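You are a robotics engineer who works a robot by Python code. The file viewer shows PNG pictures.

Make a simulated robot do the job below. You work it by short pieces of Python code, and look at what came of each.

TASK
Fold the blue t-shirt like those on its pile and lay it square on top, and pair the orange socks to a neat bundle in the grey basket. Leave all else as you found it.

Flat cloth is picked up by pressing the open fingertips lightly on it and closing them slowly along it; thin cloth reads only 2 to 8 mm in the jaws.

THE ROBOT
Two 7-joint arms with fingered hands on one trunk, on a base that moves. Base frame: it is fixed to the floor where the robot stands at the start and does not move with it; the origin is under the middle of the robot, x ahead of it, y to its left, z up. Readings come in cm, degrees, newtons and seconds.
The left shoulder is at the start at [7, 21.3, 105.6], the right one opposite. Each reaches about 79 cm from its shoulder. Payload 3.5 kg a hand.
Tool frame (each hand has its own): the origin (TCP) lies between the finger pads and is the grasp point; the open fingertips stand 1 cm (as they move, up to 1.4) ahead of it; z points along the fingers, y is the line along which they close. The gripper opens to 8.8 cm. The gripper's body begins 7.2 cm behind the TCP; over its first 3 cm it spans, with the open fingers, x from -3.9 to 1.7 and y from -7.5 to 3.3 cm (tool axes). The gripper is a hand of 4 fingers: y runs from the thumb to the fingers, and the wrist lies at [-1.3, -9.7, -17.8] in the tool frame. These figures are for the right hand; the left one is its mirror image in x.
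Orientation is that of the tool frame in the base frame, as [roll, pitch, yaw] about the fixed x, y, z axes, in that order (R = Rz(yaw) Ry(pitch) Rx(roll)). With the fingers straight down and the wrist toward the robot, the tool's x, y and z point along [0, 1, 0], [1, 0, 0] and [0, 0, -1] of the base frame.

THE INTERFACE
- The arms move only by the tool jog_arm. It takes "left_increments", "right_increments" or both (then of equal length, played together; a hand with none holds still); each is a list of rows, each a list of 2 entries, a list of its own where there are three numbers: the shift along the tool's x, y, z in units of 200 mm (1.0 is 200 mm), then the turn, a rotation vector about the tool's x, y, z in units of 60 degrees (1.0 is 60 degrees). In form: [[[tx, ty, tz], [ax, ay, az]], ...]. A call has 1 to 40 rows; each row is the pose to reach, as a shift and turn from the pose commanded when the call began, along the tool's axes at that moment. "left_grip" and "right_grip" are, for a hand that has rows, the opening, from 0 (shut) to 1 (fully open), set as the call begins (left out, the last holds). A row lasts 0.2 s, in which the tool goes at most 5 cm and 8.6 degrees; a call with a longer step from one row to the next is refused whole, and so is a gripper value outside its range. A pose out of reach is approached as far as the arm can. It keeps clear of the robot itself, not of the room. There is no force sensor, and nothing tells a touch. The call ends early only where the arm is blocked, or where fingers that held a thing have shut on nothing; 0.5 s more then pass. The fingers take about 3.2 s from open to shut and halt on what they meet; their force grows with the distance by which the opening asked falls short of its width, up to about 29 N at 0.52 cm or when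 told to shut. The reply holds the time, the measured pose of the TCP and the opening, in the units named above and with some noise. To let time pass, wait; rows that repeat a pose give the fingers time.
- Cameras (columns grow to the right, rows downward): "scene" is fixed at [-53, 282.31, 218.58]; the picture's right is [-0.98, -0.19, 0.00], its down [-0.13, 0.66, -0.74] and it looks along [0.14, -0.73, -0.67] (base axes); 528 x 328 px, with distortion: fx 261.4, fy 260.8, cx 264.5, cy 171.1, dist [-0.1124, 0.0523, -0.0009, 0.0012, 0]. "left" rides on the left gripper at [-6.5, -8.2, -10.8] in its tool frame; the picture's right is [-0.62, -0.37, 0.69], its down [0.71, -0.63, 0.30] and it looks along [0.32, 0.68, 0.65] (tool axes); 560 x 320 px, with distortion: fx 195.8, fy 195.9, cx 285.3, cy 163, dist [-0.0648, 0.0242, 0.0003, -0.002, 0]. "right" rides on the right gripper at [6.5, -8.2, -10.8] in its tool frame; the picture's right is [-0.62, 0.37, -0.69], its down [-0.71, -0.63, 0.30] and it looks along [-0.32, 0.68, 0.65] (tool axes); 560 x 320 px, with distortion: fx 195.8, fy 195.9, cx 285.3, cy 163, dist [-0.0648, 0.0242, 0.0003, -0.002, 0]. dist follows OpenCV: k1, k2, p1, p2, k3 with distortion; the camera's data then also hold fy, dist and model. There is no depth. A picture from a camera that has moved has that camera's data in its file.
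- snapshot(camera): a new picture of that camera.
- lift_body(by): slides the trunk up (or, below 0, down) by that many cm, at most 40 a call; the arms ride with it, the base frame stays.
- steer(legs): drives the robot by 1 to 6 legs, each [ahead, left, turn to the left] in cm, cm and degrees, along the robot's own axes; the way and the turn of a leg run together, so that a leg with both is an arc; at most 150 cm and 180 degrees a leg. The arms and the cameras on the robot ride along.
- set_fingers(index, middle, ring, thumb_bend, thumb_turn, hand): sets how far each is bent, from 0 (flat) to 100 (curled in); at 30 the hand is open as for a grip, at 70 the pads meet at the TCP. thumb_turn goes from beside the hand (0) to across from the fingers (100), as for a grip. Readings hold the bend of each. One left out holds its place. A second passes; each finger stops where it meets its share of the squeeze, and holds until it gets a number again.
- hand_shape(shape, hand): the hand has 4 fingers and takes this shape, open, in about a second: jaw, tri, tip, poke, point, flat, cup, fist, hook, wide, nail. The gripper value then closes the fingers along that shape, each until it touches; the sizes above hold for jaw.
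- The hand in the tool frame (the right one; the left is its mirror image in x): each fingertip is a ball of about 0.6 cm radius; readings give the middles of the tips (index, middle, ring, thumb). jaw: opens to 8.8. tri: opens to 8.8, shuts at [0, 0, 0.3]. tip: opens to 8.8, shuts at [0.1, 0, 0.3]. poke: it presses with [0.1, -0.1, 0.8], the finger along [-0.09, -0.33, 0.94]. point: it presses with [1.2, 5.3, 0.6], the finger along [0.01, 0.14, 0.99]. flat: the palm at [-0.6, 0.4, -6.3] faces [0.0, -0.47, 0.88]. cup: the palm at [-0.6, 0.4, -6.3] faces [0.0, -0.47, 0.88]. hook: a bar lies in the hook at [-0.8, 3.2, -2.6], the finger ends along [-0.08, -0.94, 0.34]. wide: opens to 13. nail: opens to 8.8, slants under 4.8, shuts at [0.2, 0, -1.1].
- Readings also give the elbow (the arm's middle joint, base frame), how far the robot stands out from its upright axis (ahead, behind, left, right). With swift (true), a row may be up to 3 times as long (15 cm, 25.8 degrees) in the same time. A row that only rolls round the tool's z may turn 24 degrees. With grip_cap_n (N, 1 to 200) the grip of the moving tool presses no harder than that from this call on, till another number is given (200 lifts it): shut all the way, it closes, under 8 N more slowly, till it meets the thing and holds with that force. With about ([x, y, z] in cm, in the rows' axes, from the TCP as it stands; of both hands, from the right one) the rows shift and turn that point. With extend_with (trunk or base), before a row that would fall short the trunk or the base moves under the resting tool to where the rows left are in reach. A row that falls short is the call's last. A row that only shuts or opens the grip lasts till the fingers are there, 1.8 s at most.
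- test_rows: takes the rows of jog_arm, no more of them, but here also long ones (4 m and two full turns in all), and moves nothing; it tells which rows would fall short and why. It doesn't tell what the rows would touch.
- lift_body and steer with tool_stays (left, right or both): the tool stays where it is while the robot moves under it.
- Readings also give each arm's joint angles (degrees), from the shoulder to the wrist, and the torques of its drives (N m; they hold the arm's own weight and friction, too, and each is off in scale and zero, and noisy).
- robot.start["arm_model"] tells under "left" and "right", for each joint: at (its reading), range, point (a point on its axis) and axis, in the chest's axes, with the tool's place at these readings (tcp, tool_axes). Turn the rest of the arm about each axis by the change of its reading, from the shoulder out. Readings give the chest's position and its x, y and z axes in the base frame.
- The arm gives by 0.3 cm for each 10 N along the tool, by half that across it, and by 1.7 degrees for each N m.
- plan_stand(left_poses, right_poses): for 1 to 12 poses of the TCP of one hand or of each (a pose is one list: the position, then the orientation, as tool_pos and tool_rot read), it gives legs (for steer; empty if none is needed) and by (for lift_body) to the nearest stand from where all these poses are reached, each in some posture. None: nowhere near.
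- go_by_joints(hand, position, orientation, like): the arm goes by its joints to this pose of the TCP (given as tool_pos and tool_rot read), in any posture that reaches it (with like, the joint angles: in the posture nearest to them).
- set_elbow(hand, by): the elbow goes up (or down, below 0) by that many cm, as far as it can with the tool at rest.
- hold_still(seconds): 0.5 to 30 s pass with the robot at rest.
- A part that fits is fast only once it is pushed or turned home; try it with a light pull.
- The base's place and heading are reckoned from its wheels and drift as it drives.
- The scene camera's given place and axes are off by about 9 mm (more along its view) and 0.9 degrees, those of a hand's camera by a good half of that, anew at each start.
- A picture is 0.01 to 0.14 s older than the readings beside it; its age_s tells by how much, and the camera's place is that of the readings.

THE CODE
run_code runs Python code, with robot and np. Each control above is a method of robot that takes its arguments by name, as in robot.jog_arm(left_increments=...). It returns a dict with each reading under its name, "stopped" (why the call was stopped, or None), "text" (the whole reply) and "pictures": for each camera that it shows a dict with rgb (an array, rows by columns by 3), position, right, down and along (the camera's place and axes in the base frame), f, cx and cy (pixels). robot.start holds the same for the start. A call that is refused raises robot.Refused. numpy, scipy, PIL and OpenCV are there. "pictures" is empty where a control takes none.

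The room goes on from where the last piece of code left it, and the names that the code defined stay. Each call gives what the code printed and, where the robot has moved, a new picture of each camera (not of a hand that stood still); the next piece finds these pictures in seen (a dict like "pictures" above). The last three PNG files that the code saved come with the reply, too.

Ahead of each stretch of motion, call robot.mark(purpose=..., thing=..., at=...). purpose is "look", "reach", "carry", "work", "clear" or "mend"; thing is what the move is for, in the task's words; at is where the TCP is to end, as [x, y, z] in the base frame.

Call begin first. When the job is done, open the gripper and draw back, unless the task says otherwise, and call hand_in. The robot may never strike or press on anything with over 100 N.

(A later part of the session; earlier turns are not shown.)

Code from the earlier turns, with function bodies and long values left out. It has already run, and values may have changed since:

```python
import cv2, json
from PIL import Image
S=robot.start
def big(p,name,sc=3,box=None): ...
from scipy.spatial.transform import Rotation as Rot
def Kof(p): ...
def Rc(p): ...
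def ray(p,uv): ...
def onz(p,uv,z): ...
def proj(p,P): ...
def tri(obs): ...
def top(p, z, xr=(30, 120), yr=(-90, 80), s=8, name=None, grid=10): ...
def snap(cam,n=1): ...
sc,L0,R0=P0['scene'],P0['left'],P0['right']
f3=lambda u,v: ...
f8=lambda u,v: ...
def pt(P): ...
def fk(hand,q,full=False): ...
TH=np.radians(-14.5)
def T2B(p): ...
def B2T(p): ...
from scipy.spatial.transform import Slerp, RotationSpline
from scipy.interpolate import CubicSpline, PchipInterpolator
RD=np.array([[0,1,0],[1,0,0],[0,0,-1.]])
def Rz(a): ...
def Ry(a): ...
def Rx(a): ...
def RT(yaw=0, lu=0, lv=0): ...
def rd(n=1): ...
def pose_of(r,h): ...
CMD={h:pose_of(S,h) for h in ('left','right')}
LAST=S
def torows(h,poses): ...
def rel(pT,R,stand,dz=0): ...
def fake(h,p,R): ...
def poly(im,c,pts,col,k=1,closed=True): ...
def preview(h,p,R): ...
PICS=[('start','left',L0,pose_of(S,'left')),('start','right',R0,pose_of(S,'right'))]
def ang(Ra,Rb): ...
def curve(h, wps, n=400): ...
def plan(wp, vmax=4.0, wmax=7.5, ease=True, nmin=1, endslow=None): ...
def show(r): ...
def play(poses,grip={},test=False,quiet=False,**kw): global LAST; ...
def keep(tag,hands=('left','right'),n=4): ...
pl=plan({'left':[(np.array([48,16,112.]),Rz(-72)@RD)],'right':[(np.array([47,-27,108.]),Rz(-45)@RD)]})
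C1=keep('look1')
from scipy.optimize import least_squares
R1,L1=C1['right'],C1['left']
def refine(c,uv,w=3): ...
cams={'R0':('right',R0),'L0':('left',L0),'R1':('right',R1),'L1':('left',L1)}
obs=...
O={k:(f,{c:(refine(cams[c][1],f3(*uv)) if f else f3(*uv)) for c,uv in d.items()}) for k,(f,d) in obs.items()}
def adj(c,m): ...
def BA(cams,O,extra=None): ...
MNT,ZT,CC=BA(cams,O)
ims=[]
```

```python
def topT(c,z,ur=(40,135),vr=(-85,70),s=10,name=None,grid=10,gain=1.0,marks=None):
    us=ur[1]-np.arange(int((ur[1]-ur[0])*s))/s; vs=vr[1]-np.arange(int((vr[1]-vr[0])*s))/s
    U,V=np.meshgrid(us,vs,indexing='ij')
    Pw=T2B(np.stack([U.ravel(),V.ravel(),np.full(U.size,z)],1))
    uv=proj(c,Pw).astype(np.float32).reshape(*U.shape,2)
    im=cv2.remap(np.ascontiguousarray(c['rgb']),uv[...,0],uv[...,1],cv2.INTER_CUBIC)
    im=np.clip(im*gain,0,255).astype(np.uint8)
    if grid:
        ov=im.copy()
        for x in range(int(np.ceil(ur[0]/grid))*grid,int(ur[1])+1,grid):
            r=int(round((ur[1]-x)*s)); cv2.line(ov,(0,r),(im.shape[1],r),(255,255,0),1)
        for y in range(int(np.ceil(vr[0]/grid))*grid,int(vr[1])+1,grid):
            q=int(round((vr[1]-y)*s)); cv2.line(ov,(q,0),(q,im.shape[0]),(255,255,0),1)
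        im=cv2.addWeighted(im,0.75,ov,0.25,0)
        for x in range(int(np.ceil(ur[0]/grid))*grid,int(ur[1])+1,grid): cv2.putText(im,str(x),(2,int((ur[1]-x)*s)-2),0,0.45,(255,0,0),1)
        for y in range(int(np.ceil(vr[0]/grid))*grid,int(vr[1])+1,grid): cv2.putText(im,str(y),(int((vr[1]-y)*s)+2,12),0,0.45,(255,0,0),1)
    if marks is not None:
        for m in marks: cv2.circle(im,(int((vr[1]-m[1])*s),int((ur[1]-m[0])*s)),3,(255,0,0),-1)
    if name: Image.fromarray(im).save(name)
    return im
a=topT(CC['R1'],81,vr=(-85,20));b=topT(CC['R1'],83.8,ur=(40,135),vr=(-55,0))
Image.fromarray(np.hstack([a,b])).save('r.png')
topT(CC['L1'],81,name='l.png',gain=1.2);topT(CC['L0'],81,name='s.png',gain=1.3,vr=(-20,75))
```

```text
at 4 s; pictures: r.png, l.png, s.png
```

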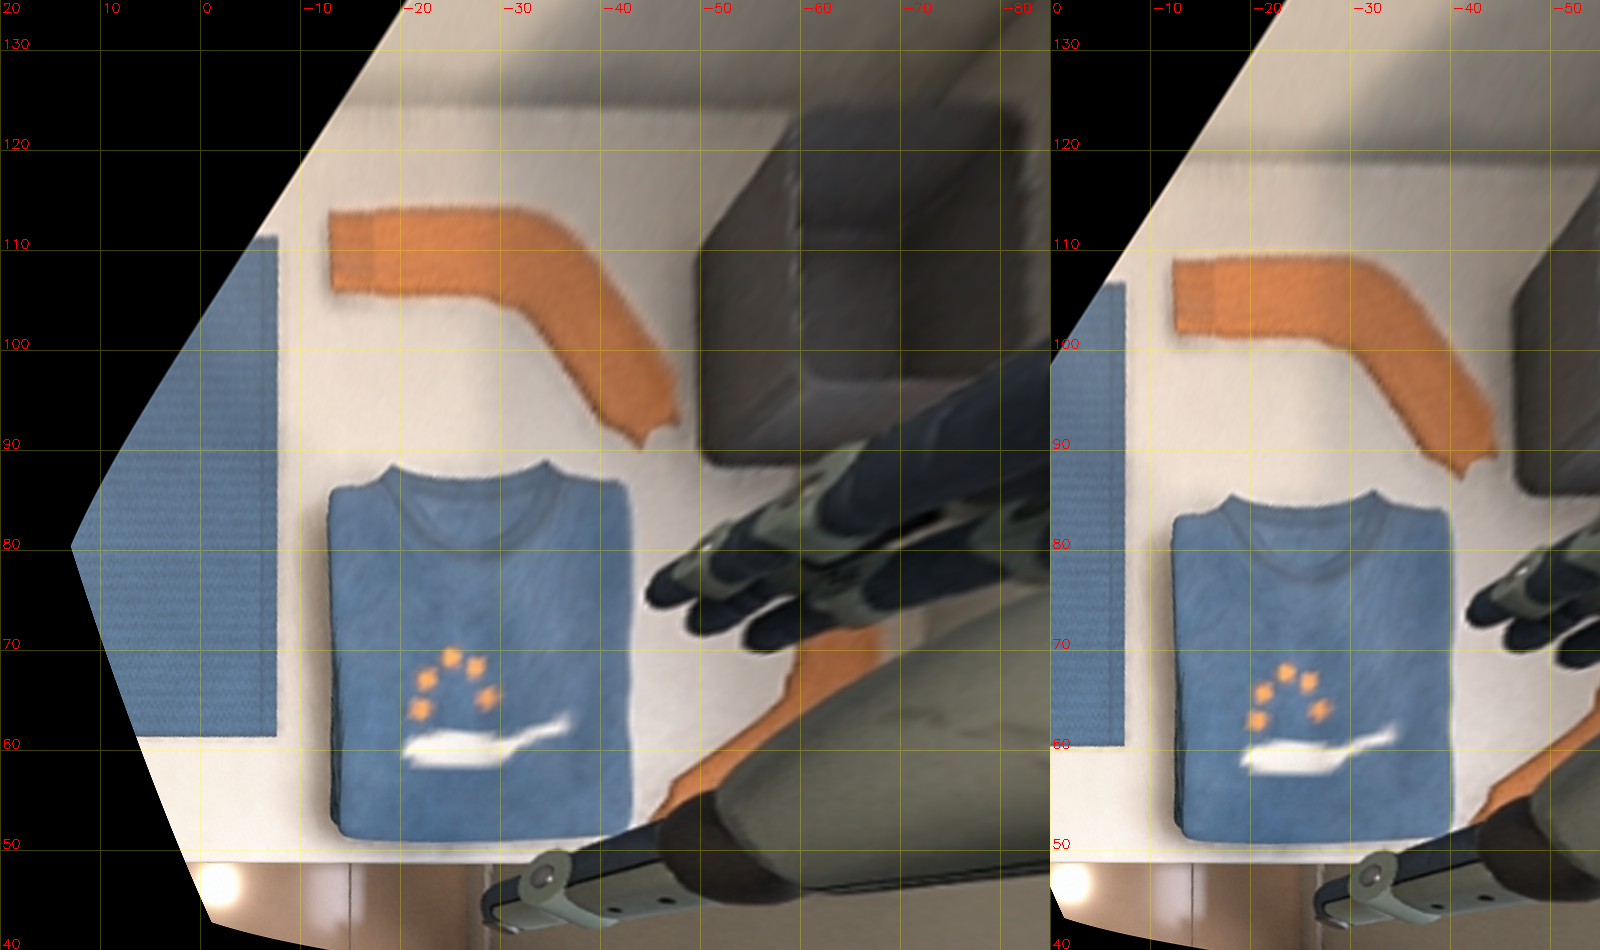

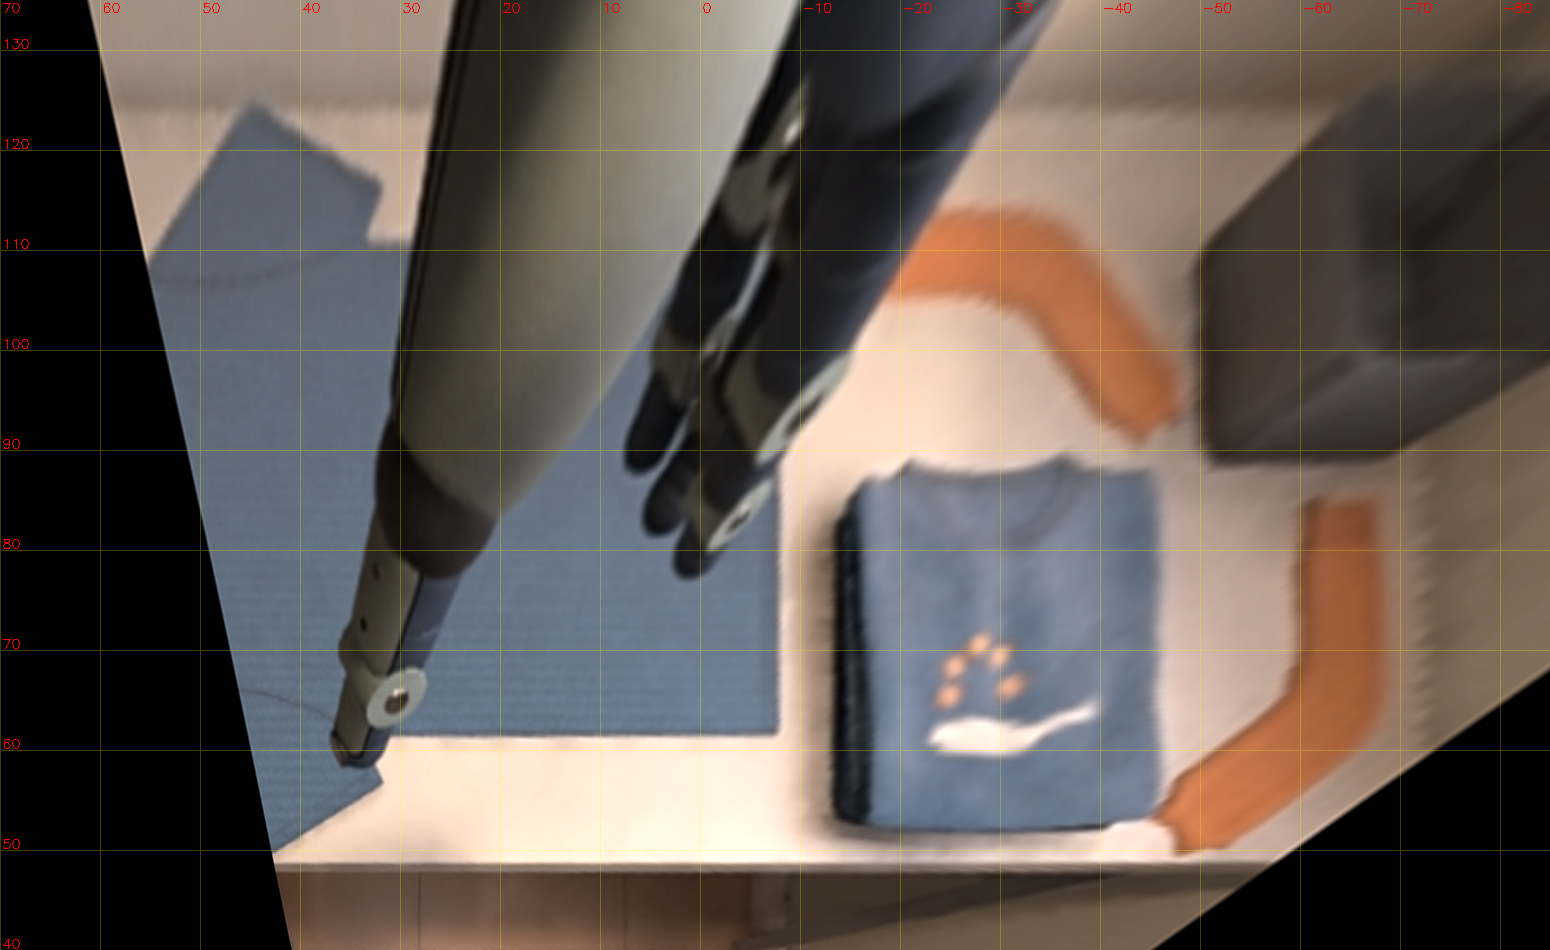

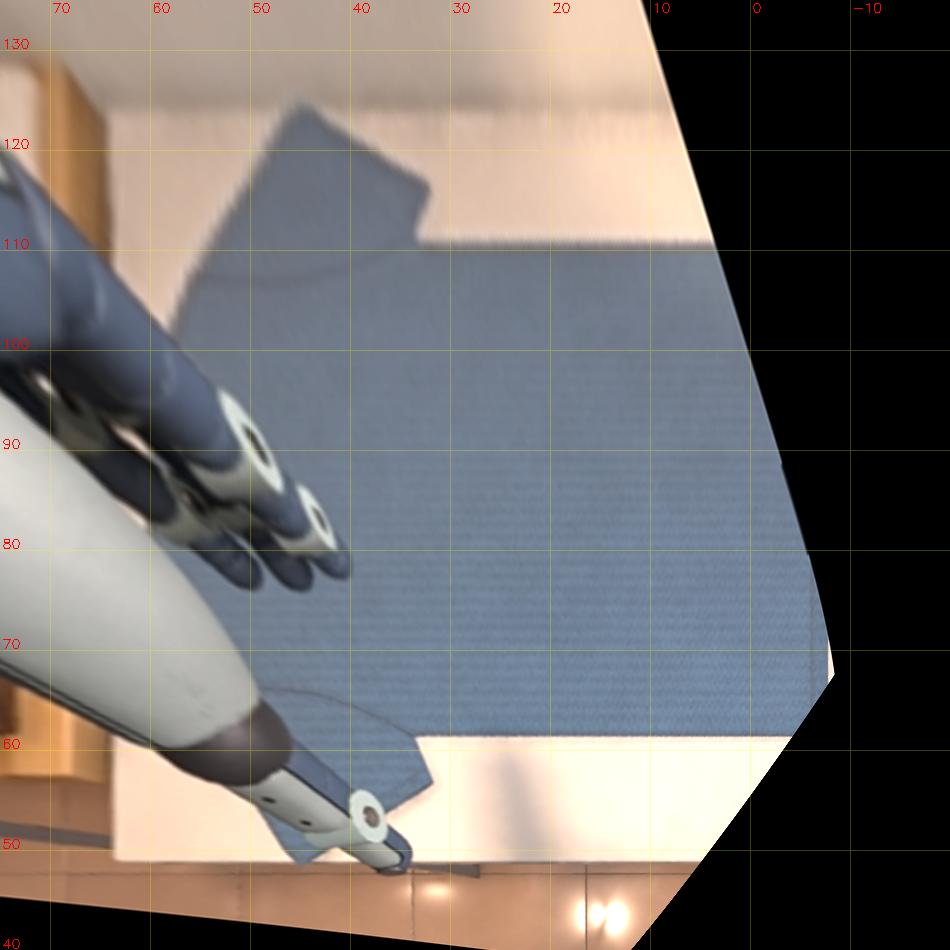

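```python
def base(r=None):
    r=r or LAST;x,y,hd=r['robot x, y, heading'];return np.array([x,y]),hd
def goto(u,v,hT=0,**kw):
    global LAST
    b,hd=base();tgt=T2B([u,v]);th=np.radians(np.degrees(TH)+hT-hd)
    d=Rz(-hd)[:2,:2]@(tgt-b)
    if abs(th)>1e-3:
        V=np.array([[np.sin(th),-(1-np.cos(th))],[1-np.cos(th),np.sin(th)]])/th;d=np.linalg.solve(V,d)
    old={h:pose_of(LAST,h) for h in CMD}
    r=robot.steer(legs=[[float(d[0]),float(d[1]),float(np.degrees(th))]],**kw);LAST=r
    b2,hd2=base(r);Q=Rz(hd2-hd)
    for h in CMD:
        if kw.get('tool_stays') in (h,'both'): CMD[h]=pose_of(r,h) if np.linalg.norm(pose_of(r,h)[0]-CMD[h][0])>0.4 else CMD[h]
        else: CMD[h]=(Q@(CMD[h][0]-np.r_[b,0])+np.r_[b2,0],Q@CMD[h][1])
    show(r);return r
robot.mark(purpose='reach',thing='blue t-shirt, near sleeve and hem corner',at=T2B([54,42,82]).tolist())
r=goto(19,19.5)
C2=keep('standA')
topT(adj(C2['left'],MNT['left']),81,name='l.png',gain=1.2);topT(adj(C2['right'],MNT['right']),81,name='r.png')
```

```text
t 6.2 stopped None
left T [ 67.53  35.95 112.01] err [-0.4   0.52  0.01] 0.2 w 8.76 bend [30.0, 30.0, 30.0, 30.0, 97.0] elbT [ 38.  55. 130.] 
   q [161.3, 30.3, 28.6, 89.0, 10.9, -63.8, -67.8] tq [10.3, -3.67, 3.83, -4.28, -0.56, 0.3, 0.06]
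right T [ 66.14  -7.07 108.07] err [-0.35  0.49  0.07] 0.2 w 8.76 bend [30.0, 30.0, 30.0, 30.0, 97.0] elbT [ 35. -10. 132.] 
   q [165.7, 21.2, 36.4, 106.1, 74.9, -24.6, 11.6] tq [8.71, -1.59, 2.04, -3.79, 0.14, 0.52, 0.0]
base [24.2, 14.5, -14.9] [19.8 20.1] chest [24.26, 14.65, 105.52]
at 6 s; pictures: scene, right, left, l.png, r.png
```

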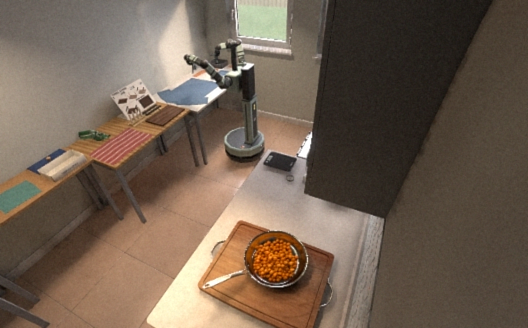

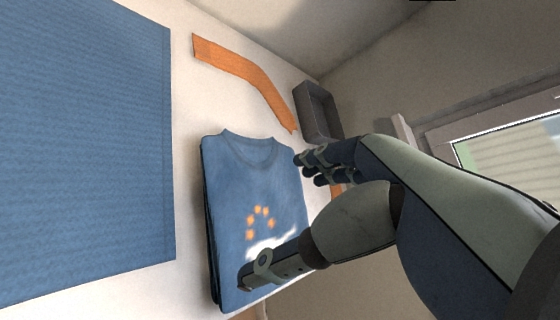

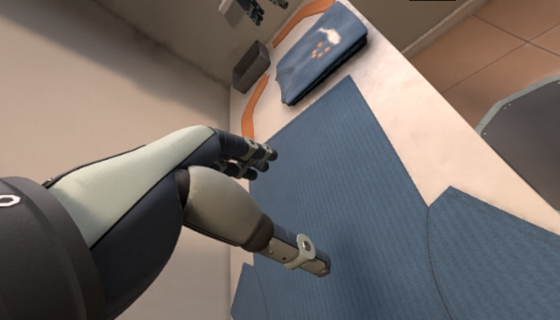

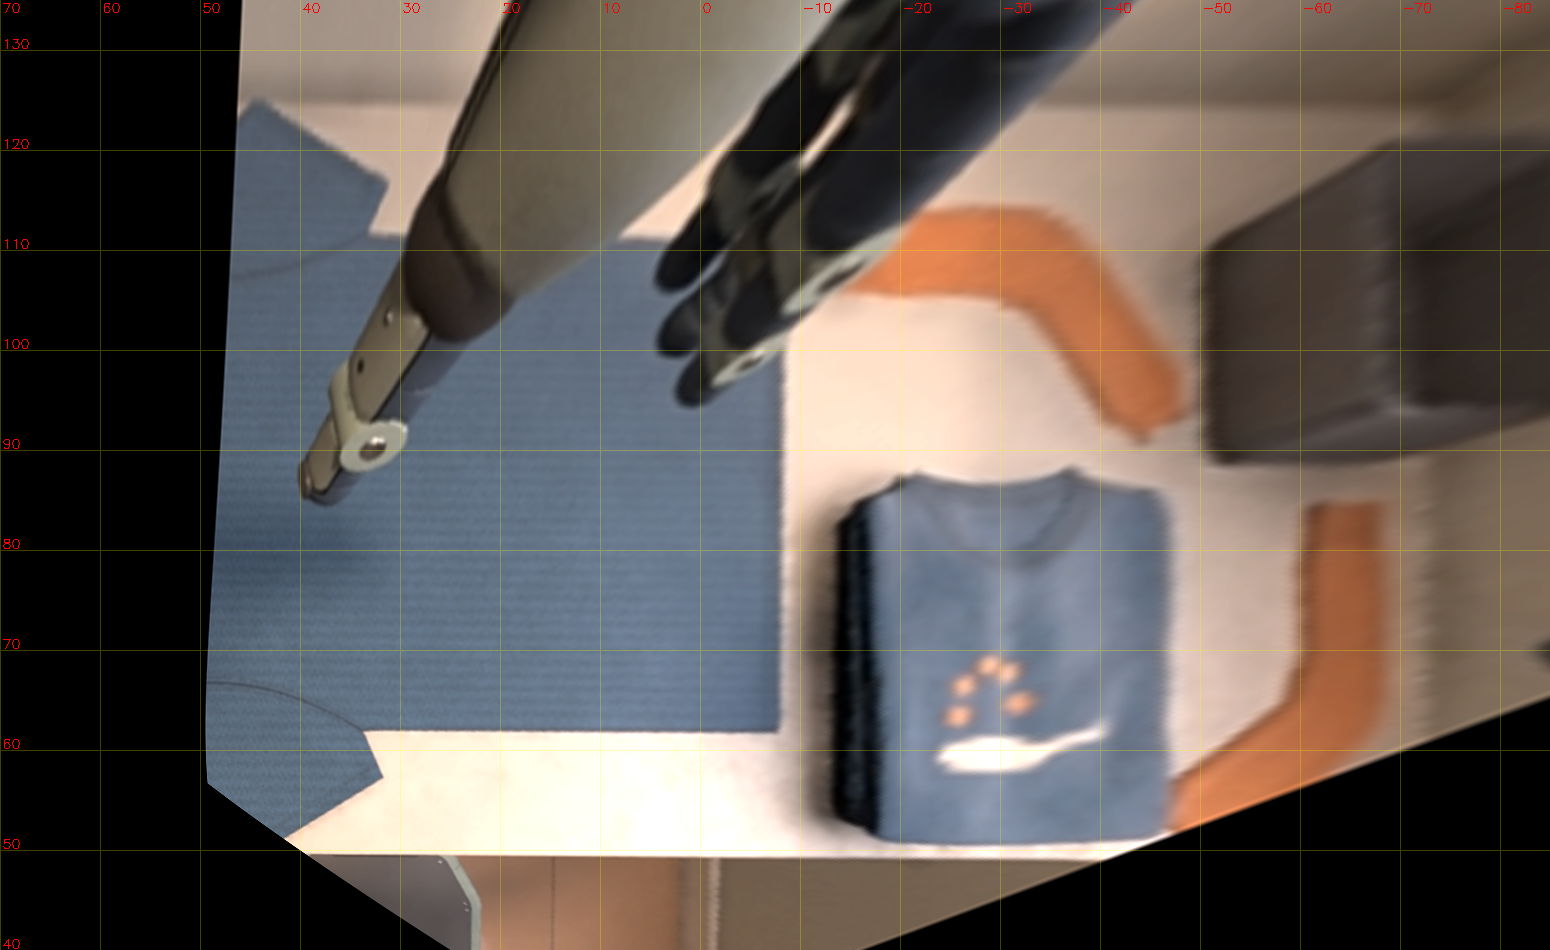

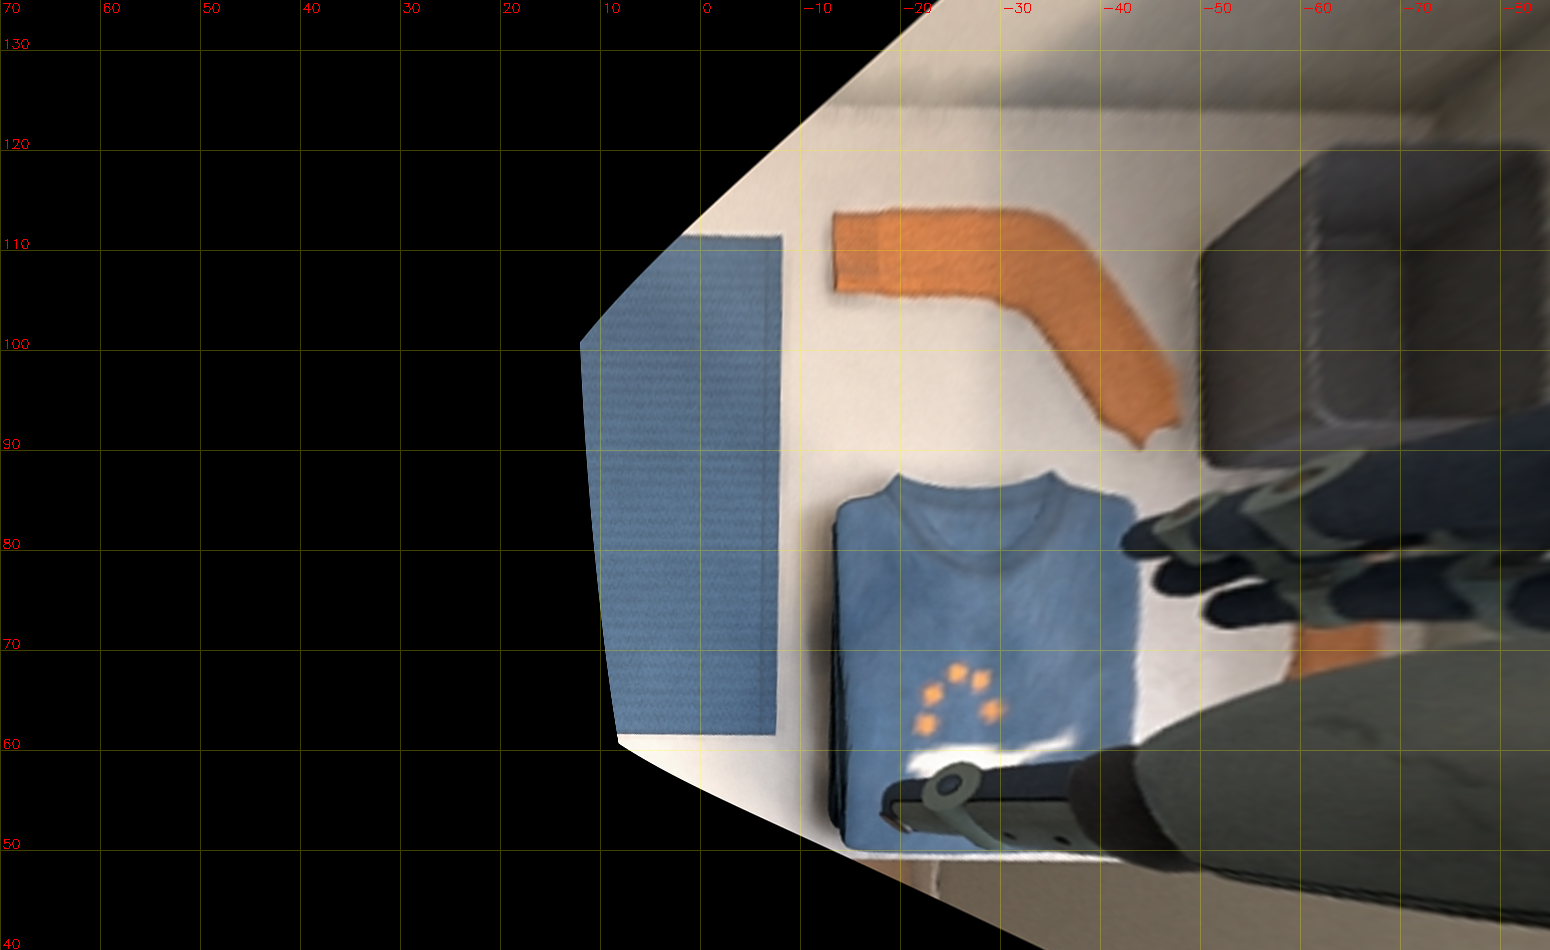

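```python
def sync(hands=('left','right')):
    for h in hands: CMD[h]=pose_of(LAST,h)
sync()
def W(u,v,z,yaw=0,lu=0,lv=0): return (T2B([u,v,z]),RT(yaw,lu,lv))
Lp=[W(58,41,98,-85),W(54.3,42.2,86,-90),W(54.3,42.2,82,-90),W(49,42.2,85,-90),W(42.5,42.2,86,-90),W(46,42.2,92,-90),W(58,42.2,97,-90,10),W(70,42.2,92,-90,18),W(78,42.2,84,-90,22)]
Rp=[W(64,-4,98,30),W(63.4,-2.4,86,90),W(63.4,-2.4,82,90),W(57,0,84,90),W(51.5,0,85,90),W(53,0,87,90),W(59,0,89,90,12),W(66,0,87,90,22),W(69,0,84,90,30)]
r=play({'left':Lp,'right':Rp},test=True)
```

```text
9 rows: left hand would fall short: row 5, 6, 9 (row 5: joint 1, 4 at its end (1 is at the shoulder); short by 4.3 cm and 0.0 degrees; no clear posture reaches the last pose from here; it does with the base 10.0 cm ahead and 0.0 to the left; it does with the tool turned by [14.0, -25.0, -8.0] degrees about the base axes; with extend_with the robot looks for a place from which the rows are in reach)
at 6 s; pictures: scene
```

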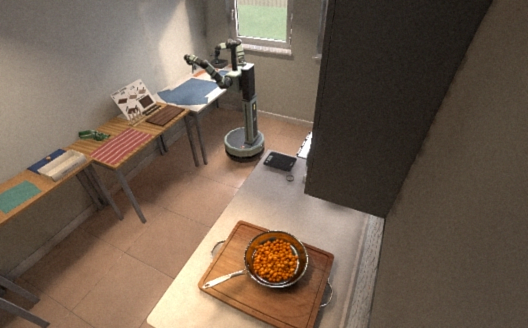

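```python
for (ln,zn,ye,le) in [(20,86,-90,5),(25,86,-75,10),(25,87,-65,15),(15,85,-80,10)]:
    Lp=[W(58,41,98,-85),W(54.3,42.2,86,-90),W(54.3,42.2,82,-90),W(49,42.2,85,-90,ln/2),W(42.5,42.2,zn,-90,ln),W(47,42.2,92,-90,ln),W(58,42.2,97,-85,ln),W(70,42.2,92,(ye-85)/2,(ln+le)/2),W(78,42.2,84,ye,le)]
    r=play({'left':Lp,'right':Rp},test=True)
```

```text
9 rows: every row is in reach
9 rows: every row is in reach
9 rows: every row is in reach
9 rows: every row is in reach
at 6 s; pictures: scene
```

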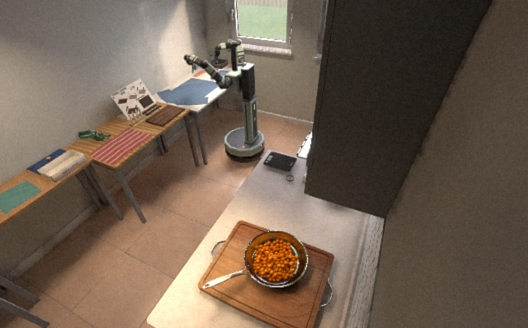

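```python
robot.mark(purpose='reach',thing='blue t-shirt, near sleeve and hem corner',at=T2B([54.4,42.2,84]).tolist())
pl=plan({'left':[W(56,41.5,94,-87),W(54.5,42.2,84.2,-90)],'right':[W(63.8,-3,95,70),W(63.4,-2.4,84.2,90)]},wmax=8.2)
r=play(pl,grip={'left':0.8,'right':0.8})
print(r['left_fingertips'],r['right_fingertips'])
C3=keep('hover1')
big(C3['right'],'r.png',3);big(C3['left'],'l.png',3)
a=topT(adj(C3['left'],MNT['left']),81,(40,80),(20,65),15,gain=1.2);b=topT(adj(C3['right'],MNT['right']),81,(40,80),(-20,40),15)
Image.fromarray(np.hstack([a,b])).save('s.png')
```

```text
t 10.5 stopped None
left T [54.46 42.21 84.19] err [-0.04  0.01 -0.01] 0.0 w 6.99 bend [38.0, 38.0, 38.0, 38.0, 98.0] elbT [ 36.  68. 116.] 
   q [149.8, 65.3, 21.4, 128.1, 35.0, -30.4, -116.8] tq [8.11, -7.46, 5.15, -1.1, -0.72, -0.19, 0.09]
right T [63.4  -2.38 84.15] err [-0.    0.02 -0.05] 0.2 w 7.14 bend [38.0, 38.0, 38.0, 37.0, 98.0] elbT [ 42. -24. 115.] 
   q [127.4, 55.1, 41.1, 105.4, 35.8, -38.9, -120.7] tq [11.36, -3.86, 5.16, -1.12, -0.67, -0.11, 0.02]
base [24.21, 14.51, -14.9] [19.8 20.1] chest [24.25, 14.64, 105.49]
[[-0.54, 4.12, 0.3], [0.92, 4.09, 0.36], [2.28, 4.16, 0.07], [0.02, -4.18, 0.31]] [[0.47, 4.12, 0.32], [-0.88, 4.1, 0.3], [-2.31, 4.2, -0.04], [-0.05, -4.17, 0.31]]
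at 10 s; pictures: scene, right, left, r.png, l.png, s.png
```

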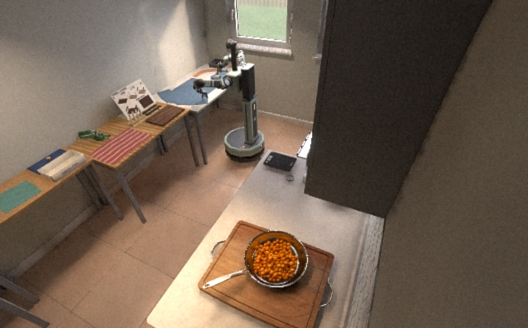

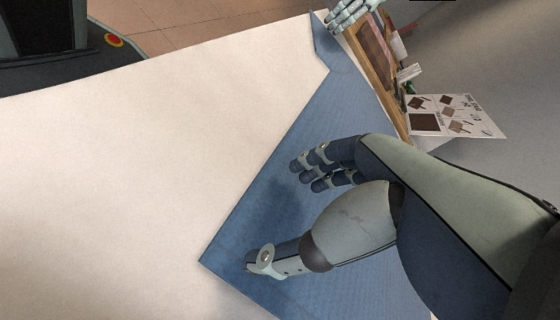

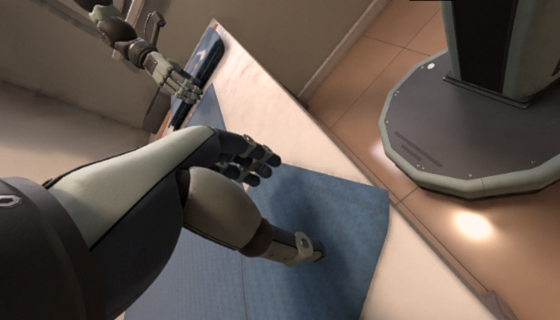

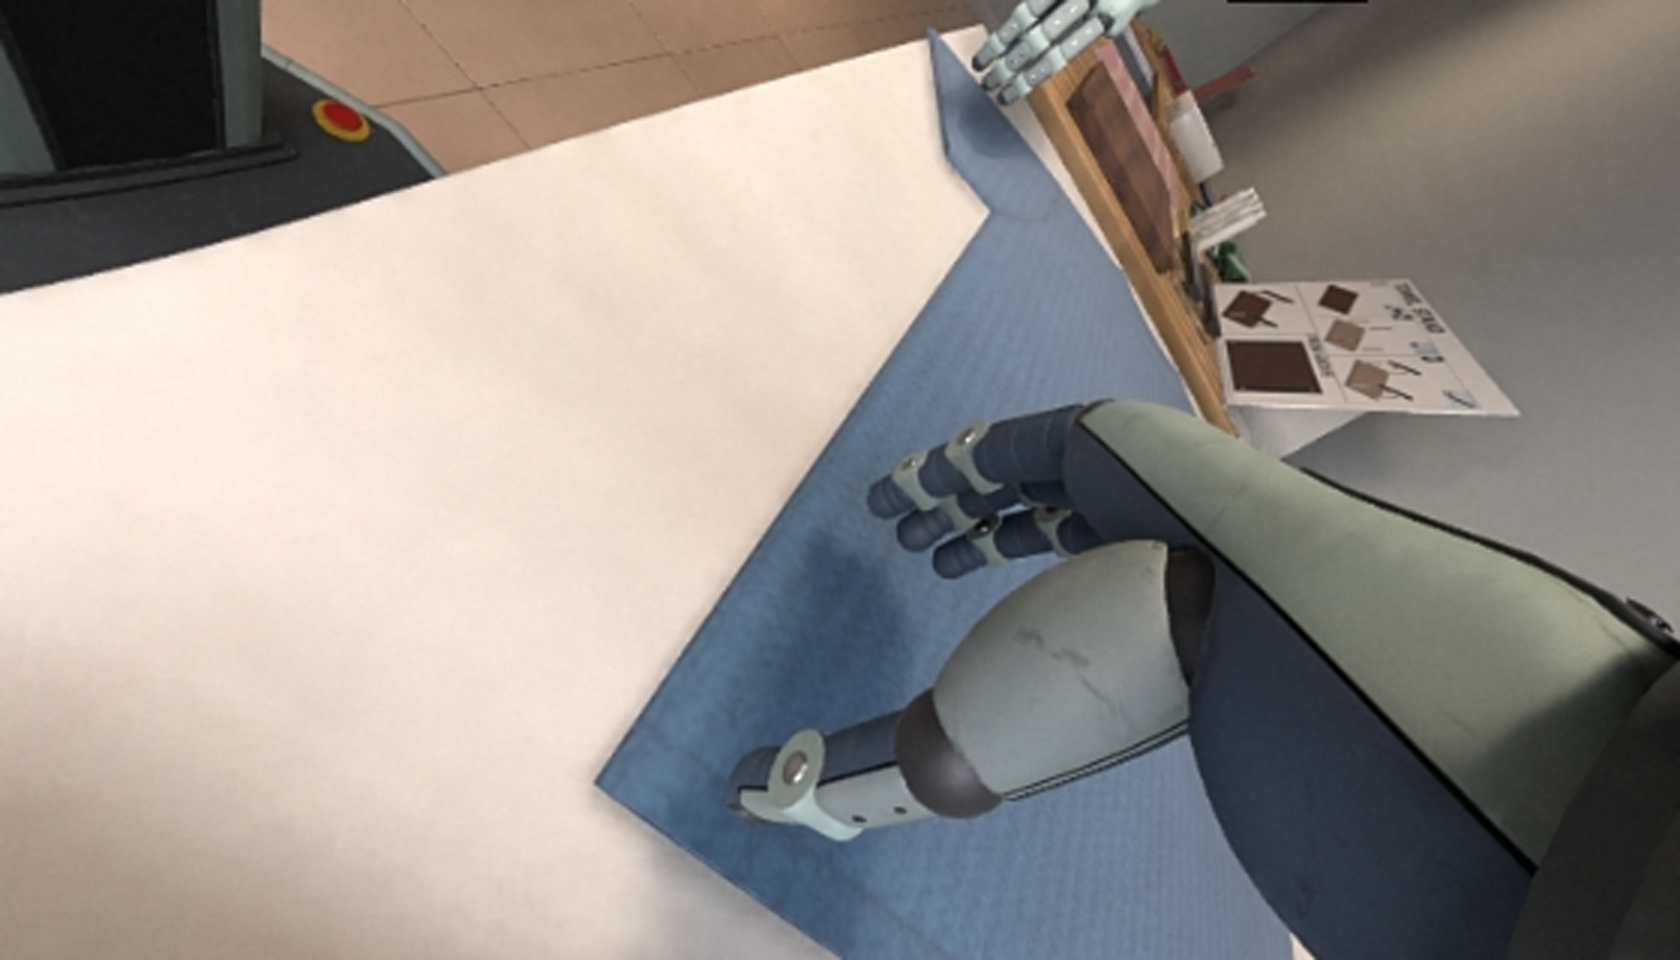

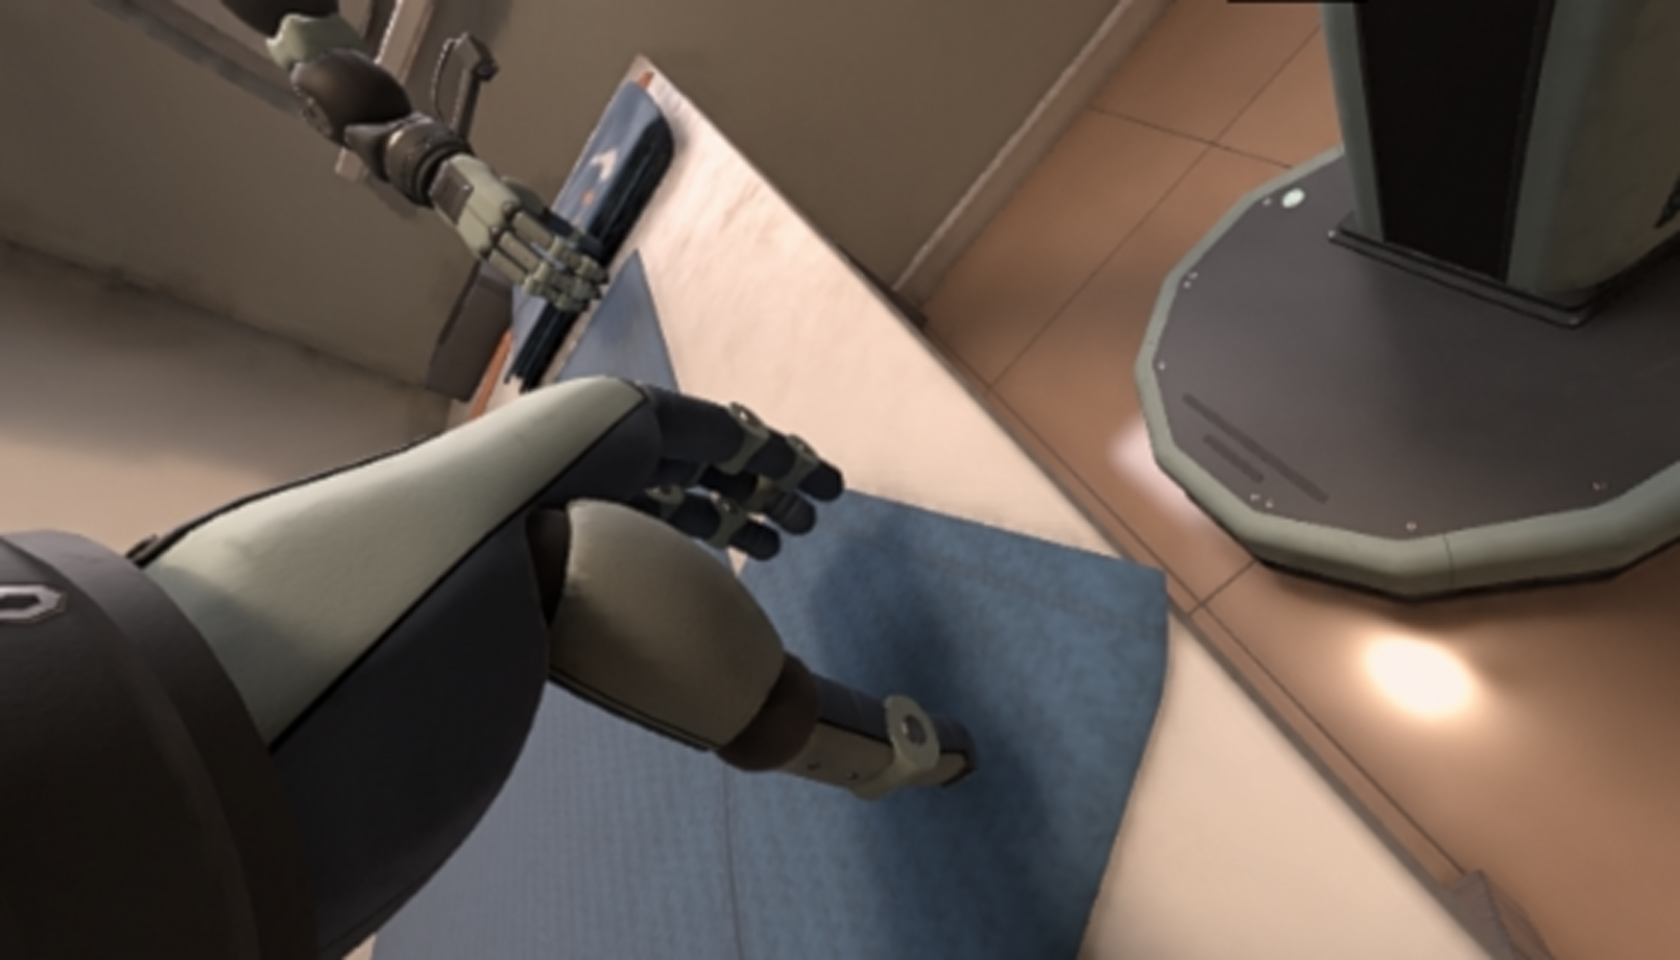

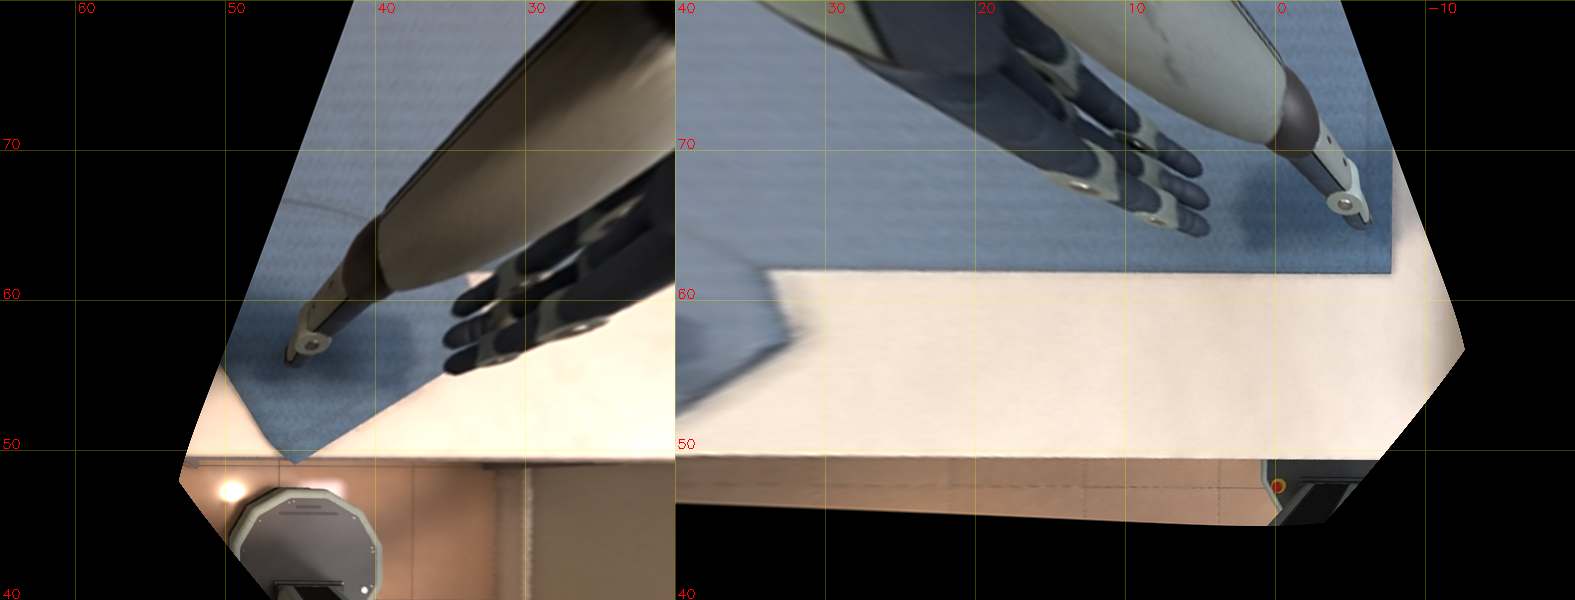

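```python
def line(tg,n):
    out={}
    for h,(p,R) in tg.items():
        p0,R0_=CMD[h];sl=Slerp([0,1],Rot.from_matrix([R0_,R]))
        ts=np.arange(1,n+1)/n if isinstance(n,int) else np.array(n)
        out[h]=[(p0+(p-p0)*t,sl(t).as_matrix()) for t in ts]
    return out
r=play(line({'left':W(54.7,42.8,81.6,-90),'right':W(63.5,-2.4,81.6,90)},[0.35,0.65,0.87,1.0]))
print(r['left_fingertips'],r['right_fingertips'])
```

```text
t 11.7 stopped None
left T [54.73 42.8  81.59] err [ 0.03 -0.   -0.01] 0.1 w 6.99 bend [38.0, 38.0, 38.0, 38.0, 98.0] elbT [ 37.  68. 115.] 
   q [144.9, 64.9, 20.0, 126.2, 32.2, -28.1, -120.2] tq [8.36, -7.02, 4.96, -0.37, -0.65, -0.15, 0.06]
right T [63.5  -2.36 81.57] err [ 0.    0.04 -0.03] 0.3 w 7.14 bend [38.0, 38.0, 38.0, 37.0, 98.0] elbT [ 43. -24. 114.] 
   q [123.7, 54.5, 40.1, 104.6, 32.8, -36.8, -121.8] tq [11.71, -3.67, 4.69, -0.75, -0.65, -0.11, -0.07]
base [24.21, 14.51, -14.9] [19.8 20.1] chest [24.28, 14.64, 105.49]
[[-0.54, 4.12, 0.3], [0.92, 4.09, 0.36], [2.28, 4.16, 0.07], [0.02, -4.18, 0.31]] [[0.47, 4.12, 0.32], [-0.88, 4.1, 0.3], [-2.31, 4.2, -0.04], [-0.05, -4.17, 0.31]]
at 12 s; pictures: scene, right, left
```

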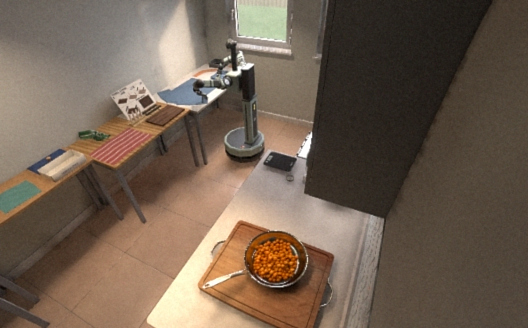

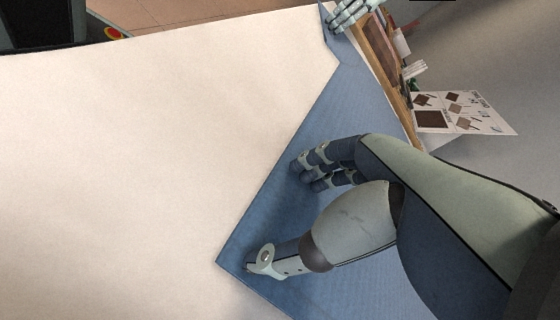

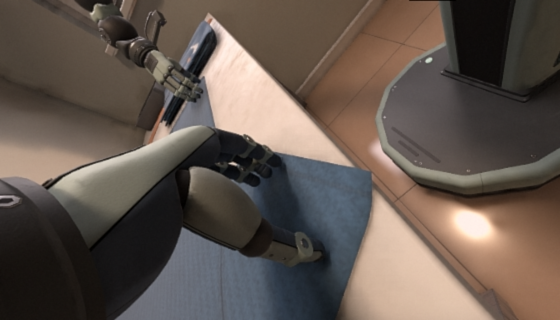

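```python
C4=keep('down1')
def corner(c,uv,w=5):
    a=c['rgb'].astype(np.float32);g=cv2.GaussianBlur(a[...,0],(0,0),0.7)
    return tuple(cv2.cornerSubPix(g,np.array([[uv]],np.float32),(w,w),(-1,-1),(3,40,0.001))[0,0])
for h,ua,ub in (('right',f3(595,783),(215,262)),('right',f3(989,211),(338,63)),('left',f3(1166,574),(372,171))):
    ca,cb=adj(C3[h],MNT[h]),adj(C4[h],MNT[h]);a=corner(ca,ua);b=corner(cb,ub)
    X,e=tri([(ca,a),(cb,b)]);print(h,a,b,B2T(X).round(2),e)
big(np.hstack([C4['left']['rgb'][110:300,200:400],C4['right']['rgb'][110:300,190:390]]),'s.png',4)
```

```text
right (np.float32(197.03874), np.float32(260.3536)) (np.float32(213.80707), np.float32(261.1626)) [61.6  -7.79 81.44] [array([-0. ,  0.1]), array([ 0. , -0.1])]
right (np.float32(329.42358), np.float32(70.12087)) (np.float32(339.17786), np.float32(62.047768)) [62.02 34.16 80.84] [array([-0.,  0.]), array([ 0., -0.])]
left (np.float32(388.46658), np.float32(189.30292)) (np.float32(371.21695), np.float32(170.85056)) [49.01 45.26 80.71] [array([-0.1,  0.1]), array([ 0.1, -0.1])]
at 12 s; pictures: s.png
```

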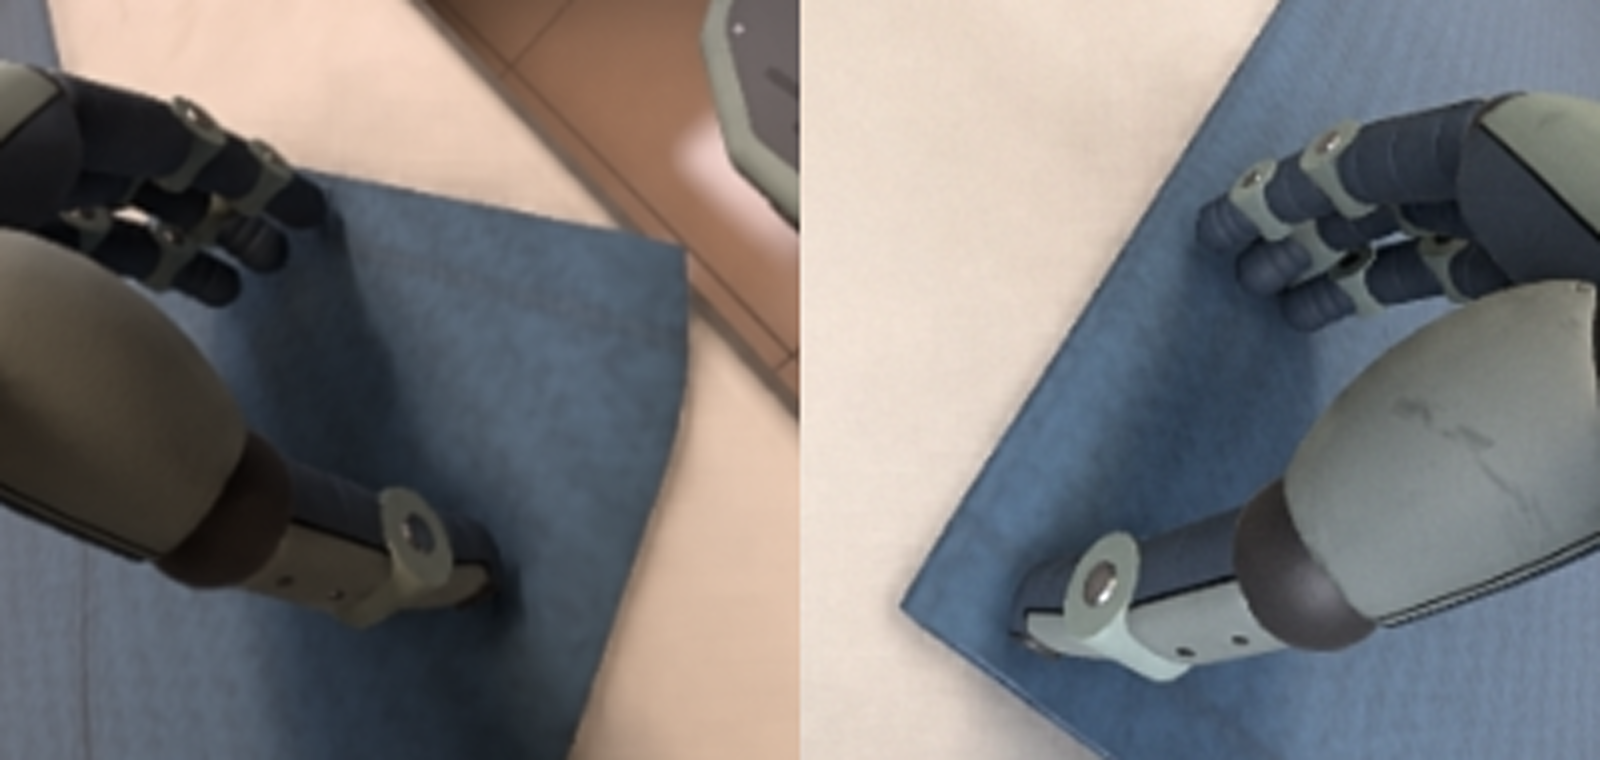

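```python
r=play(line({'left':W(54.7,42.8,81.2,-90),'right':W(63.5,-2.4,81.2,90)},1))
print(r['left_fingertips'],r['right_fingertips'])
```

```text
t 12.2 stopped None
left T [54.68 42.74 81.31] err [-0.02 -0.06  0.11] 0.2 w 6.96 bend [38.0, 38.0, 38.0, 38.0, 98.0] elbT [ 37.  68. 115.] 
   q [144.2, 64.7, 20.0, 126.1, 31.7, -27.8, -120.4] tq [6.9, -6.93, 4.34, -0.59, -0.58, -0.04, 0.04]
right T [63.53 -2.37 81.36] err [0.03 0.03 0.16] 0.4 w 7.11 bend [38.0, 38.0, 38.0, 37.0, 98.0] elbT [ 43. -24. 114.] 
   q [123.2, 54.5, 40.0, 104.4, 32.4, -36.6, -122.0] tq [9.58, -4.34, 3.98, -1.1, -0.49, -0.03, -0.08]
base [24.21, 14.51, -14.9] [19.8 20.1] chest [24.22, 14.66, 105.51]
[[-0.54, 4.12, 0.3], [0.92, 4.09, 0.36], [2.28, 4.16, 0.07], [0.02, -4.18, 0.31]] [[0.47, 4.12, 0.32], [-0.92, 4.13, 0.33], [-2.31, 4.2, -0.04], [-0.05, -4.17, 0.31]]
at 12 s; pictures: scene
```

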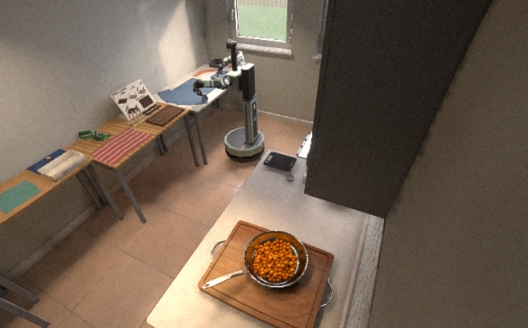

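```python
robot.mark(purpose='reach',thing='blue t-shirt, near sleeve and hem corner',at=T2B([54.7,42.3,81.2]).tolist())
r=play(line({'left':W(54.7,42.3,81.2,-90),'right':W(63.5,-0.4,81.2,90)},13),grip={'left':0,'right':0})
print(r['left_fingertips'],r['right_fingertips'])
C5=keep('pinch1')
big(np.hstack([C5['left']['rgb'][90:310,180:420],C5['right']['rgb'][90:310,170:410]]),'s.png',3.5)
```

```text
t 15.3 stopped None
left T [54.69 42.18 81.44] err [-0.01 -0.12  0.24] 0.3 w 0.0 bend [68.0, 69.0, 71.0, 70.0, 100.0] elbT [ 37.  67. 115.] 
   q [143.5, 63.9, 20.8, 126.4, 30.8, -27.3, -119.4] tq [5.97, -7.86, 3.48, -0.77, 0.2, 0.35, 0.05]
right T [63.55 -0.32 81.44] err [0.05 0.08 0.24] 0.4 w 0.42 bend [70.0, 69.0, 71.0, 65.0, 100.0] elbT [ 44. -23. 114.] 
   q [122.1, 52.4, 41.6, 105.7, 30.9, -34.5, -118.7] tq [8.95, -3.87, 3.37, -0.82, -0.12, 0.22, -0.08]
base [24.21, 14.5, -14.9] [19.8 20.1] chest [24.17, 14.66, 105.49]
[[-0.53, 0.36, 0.43], [1.02, 0.49, 0.44], [2.3, 0.01, 0.09], [0.02, -1.24, 0.32]] [[0.61, 0.21, 0.35], [-0.91, 0.71, 0.44], [-2.25, -0.14, 0.15], [-0.12, -1.63, 0.26]]
at 17 s; pictures: scene, right, left, s.png
```

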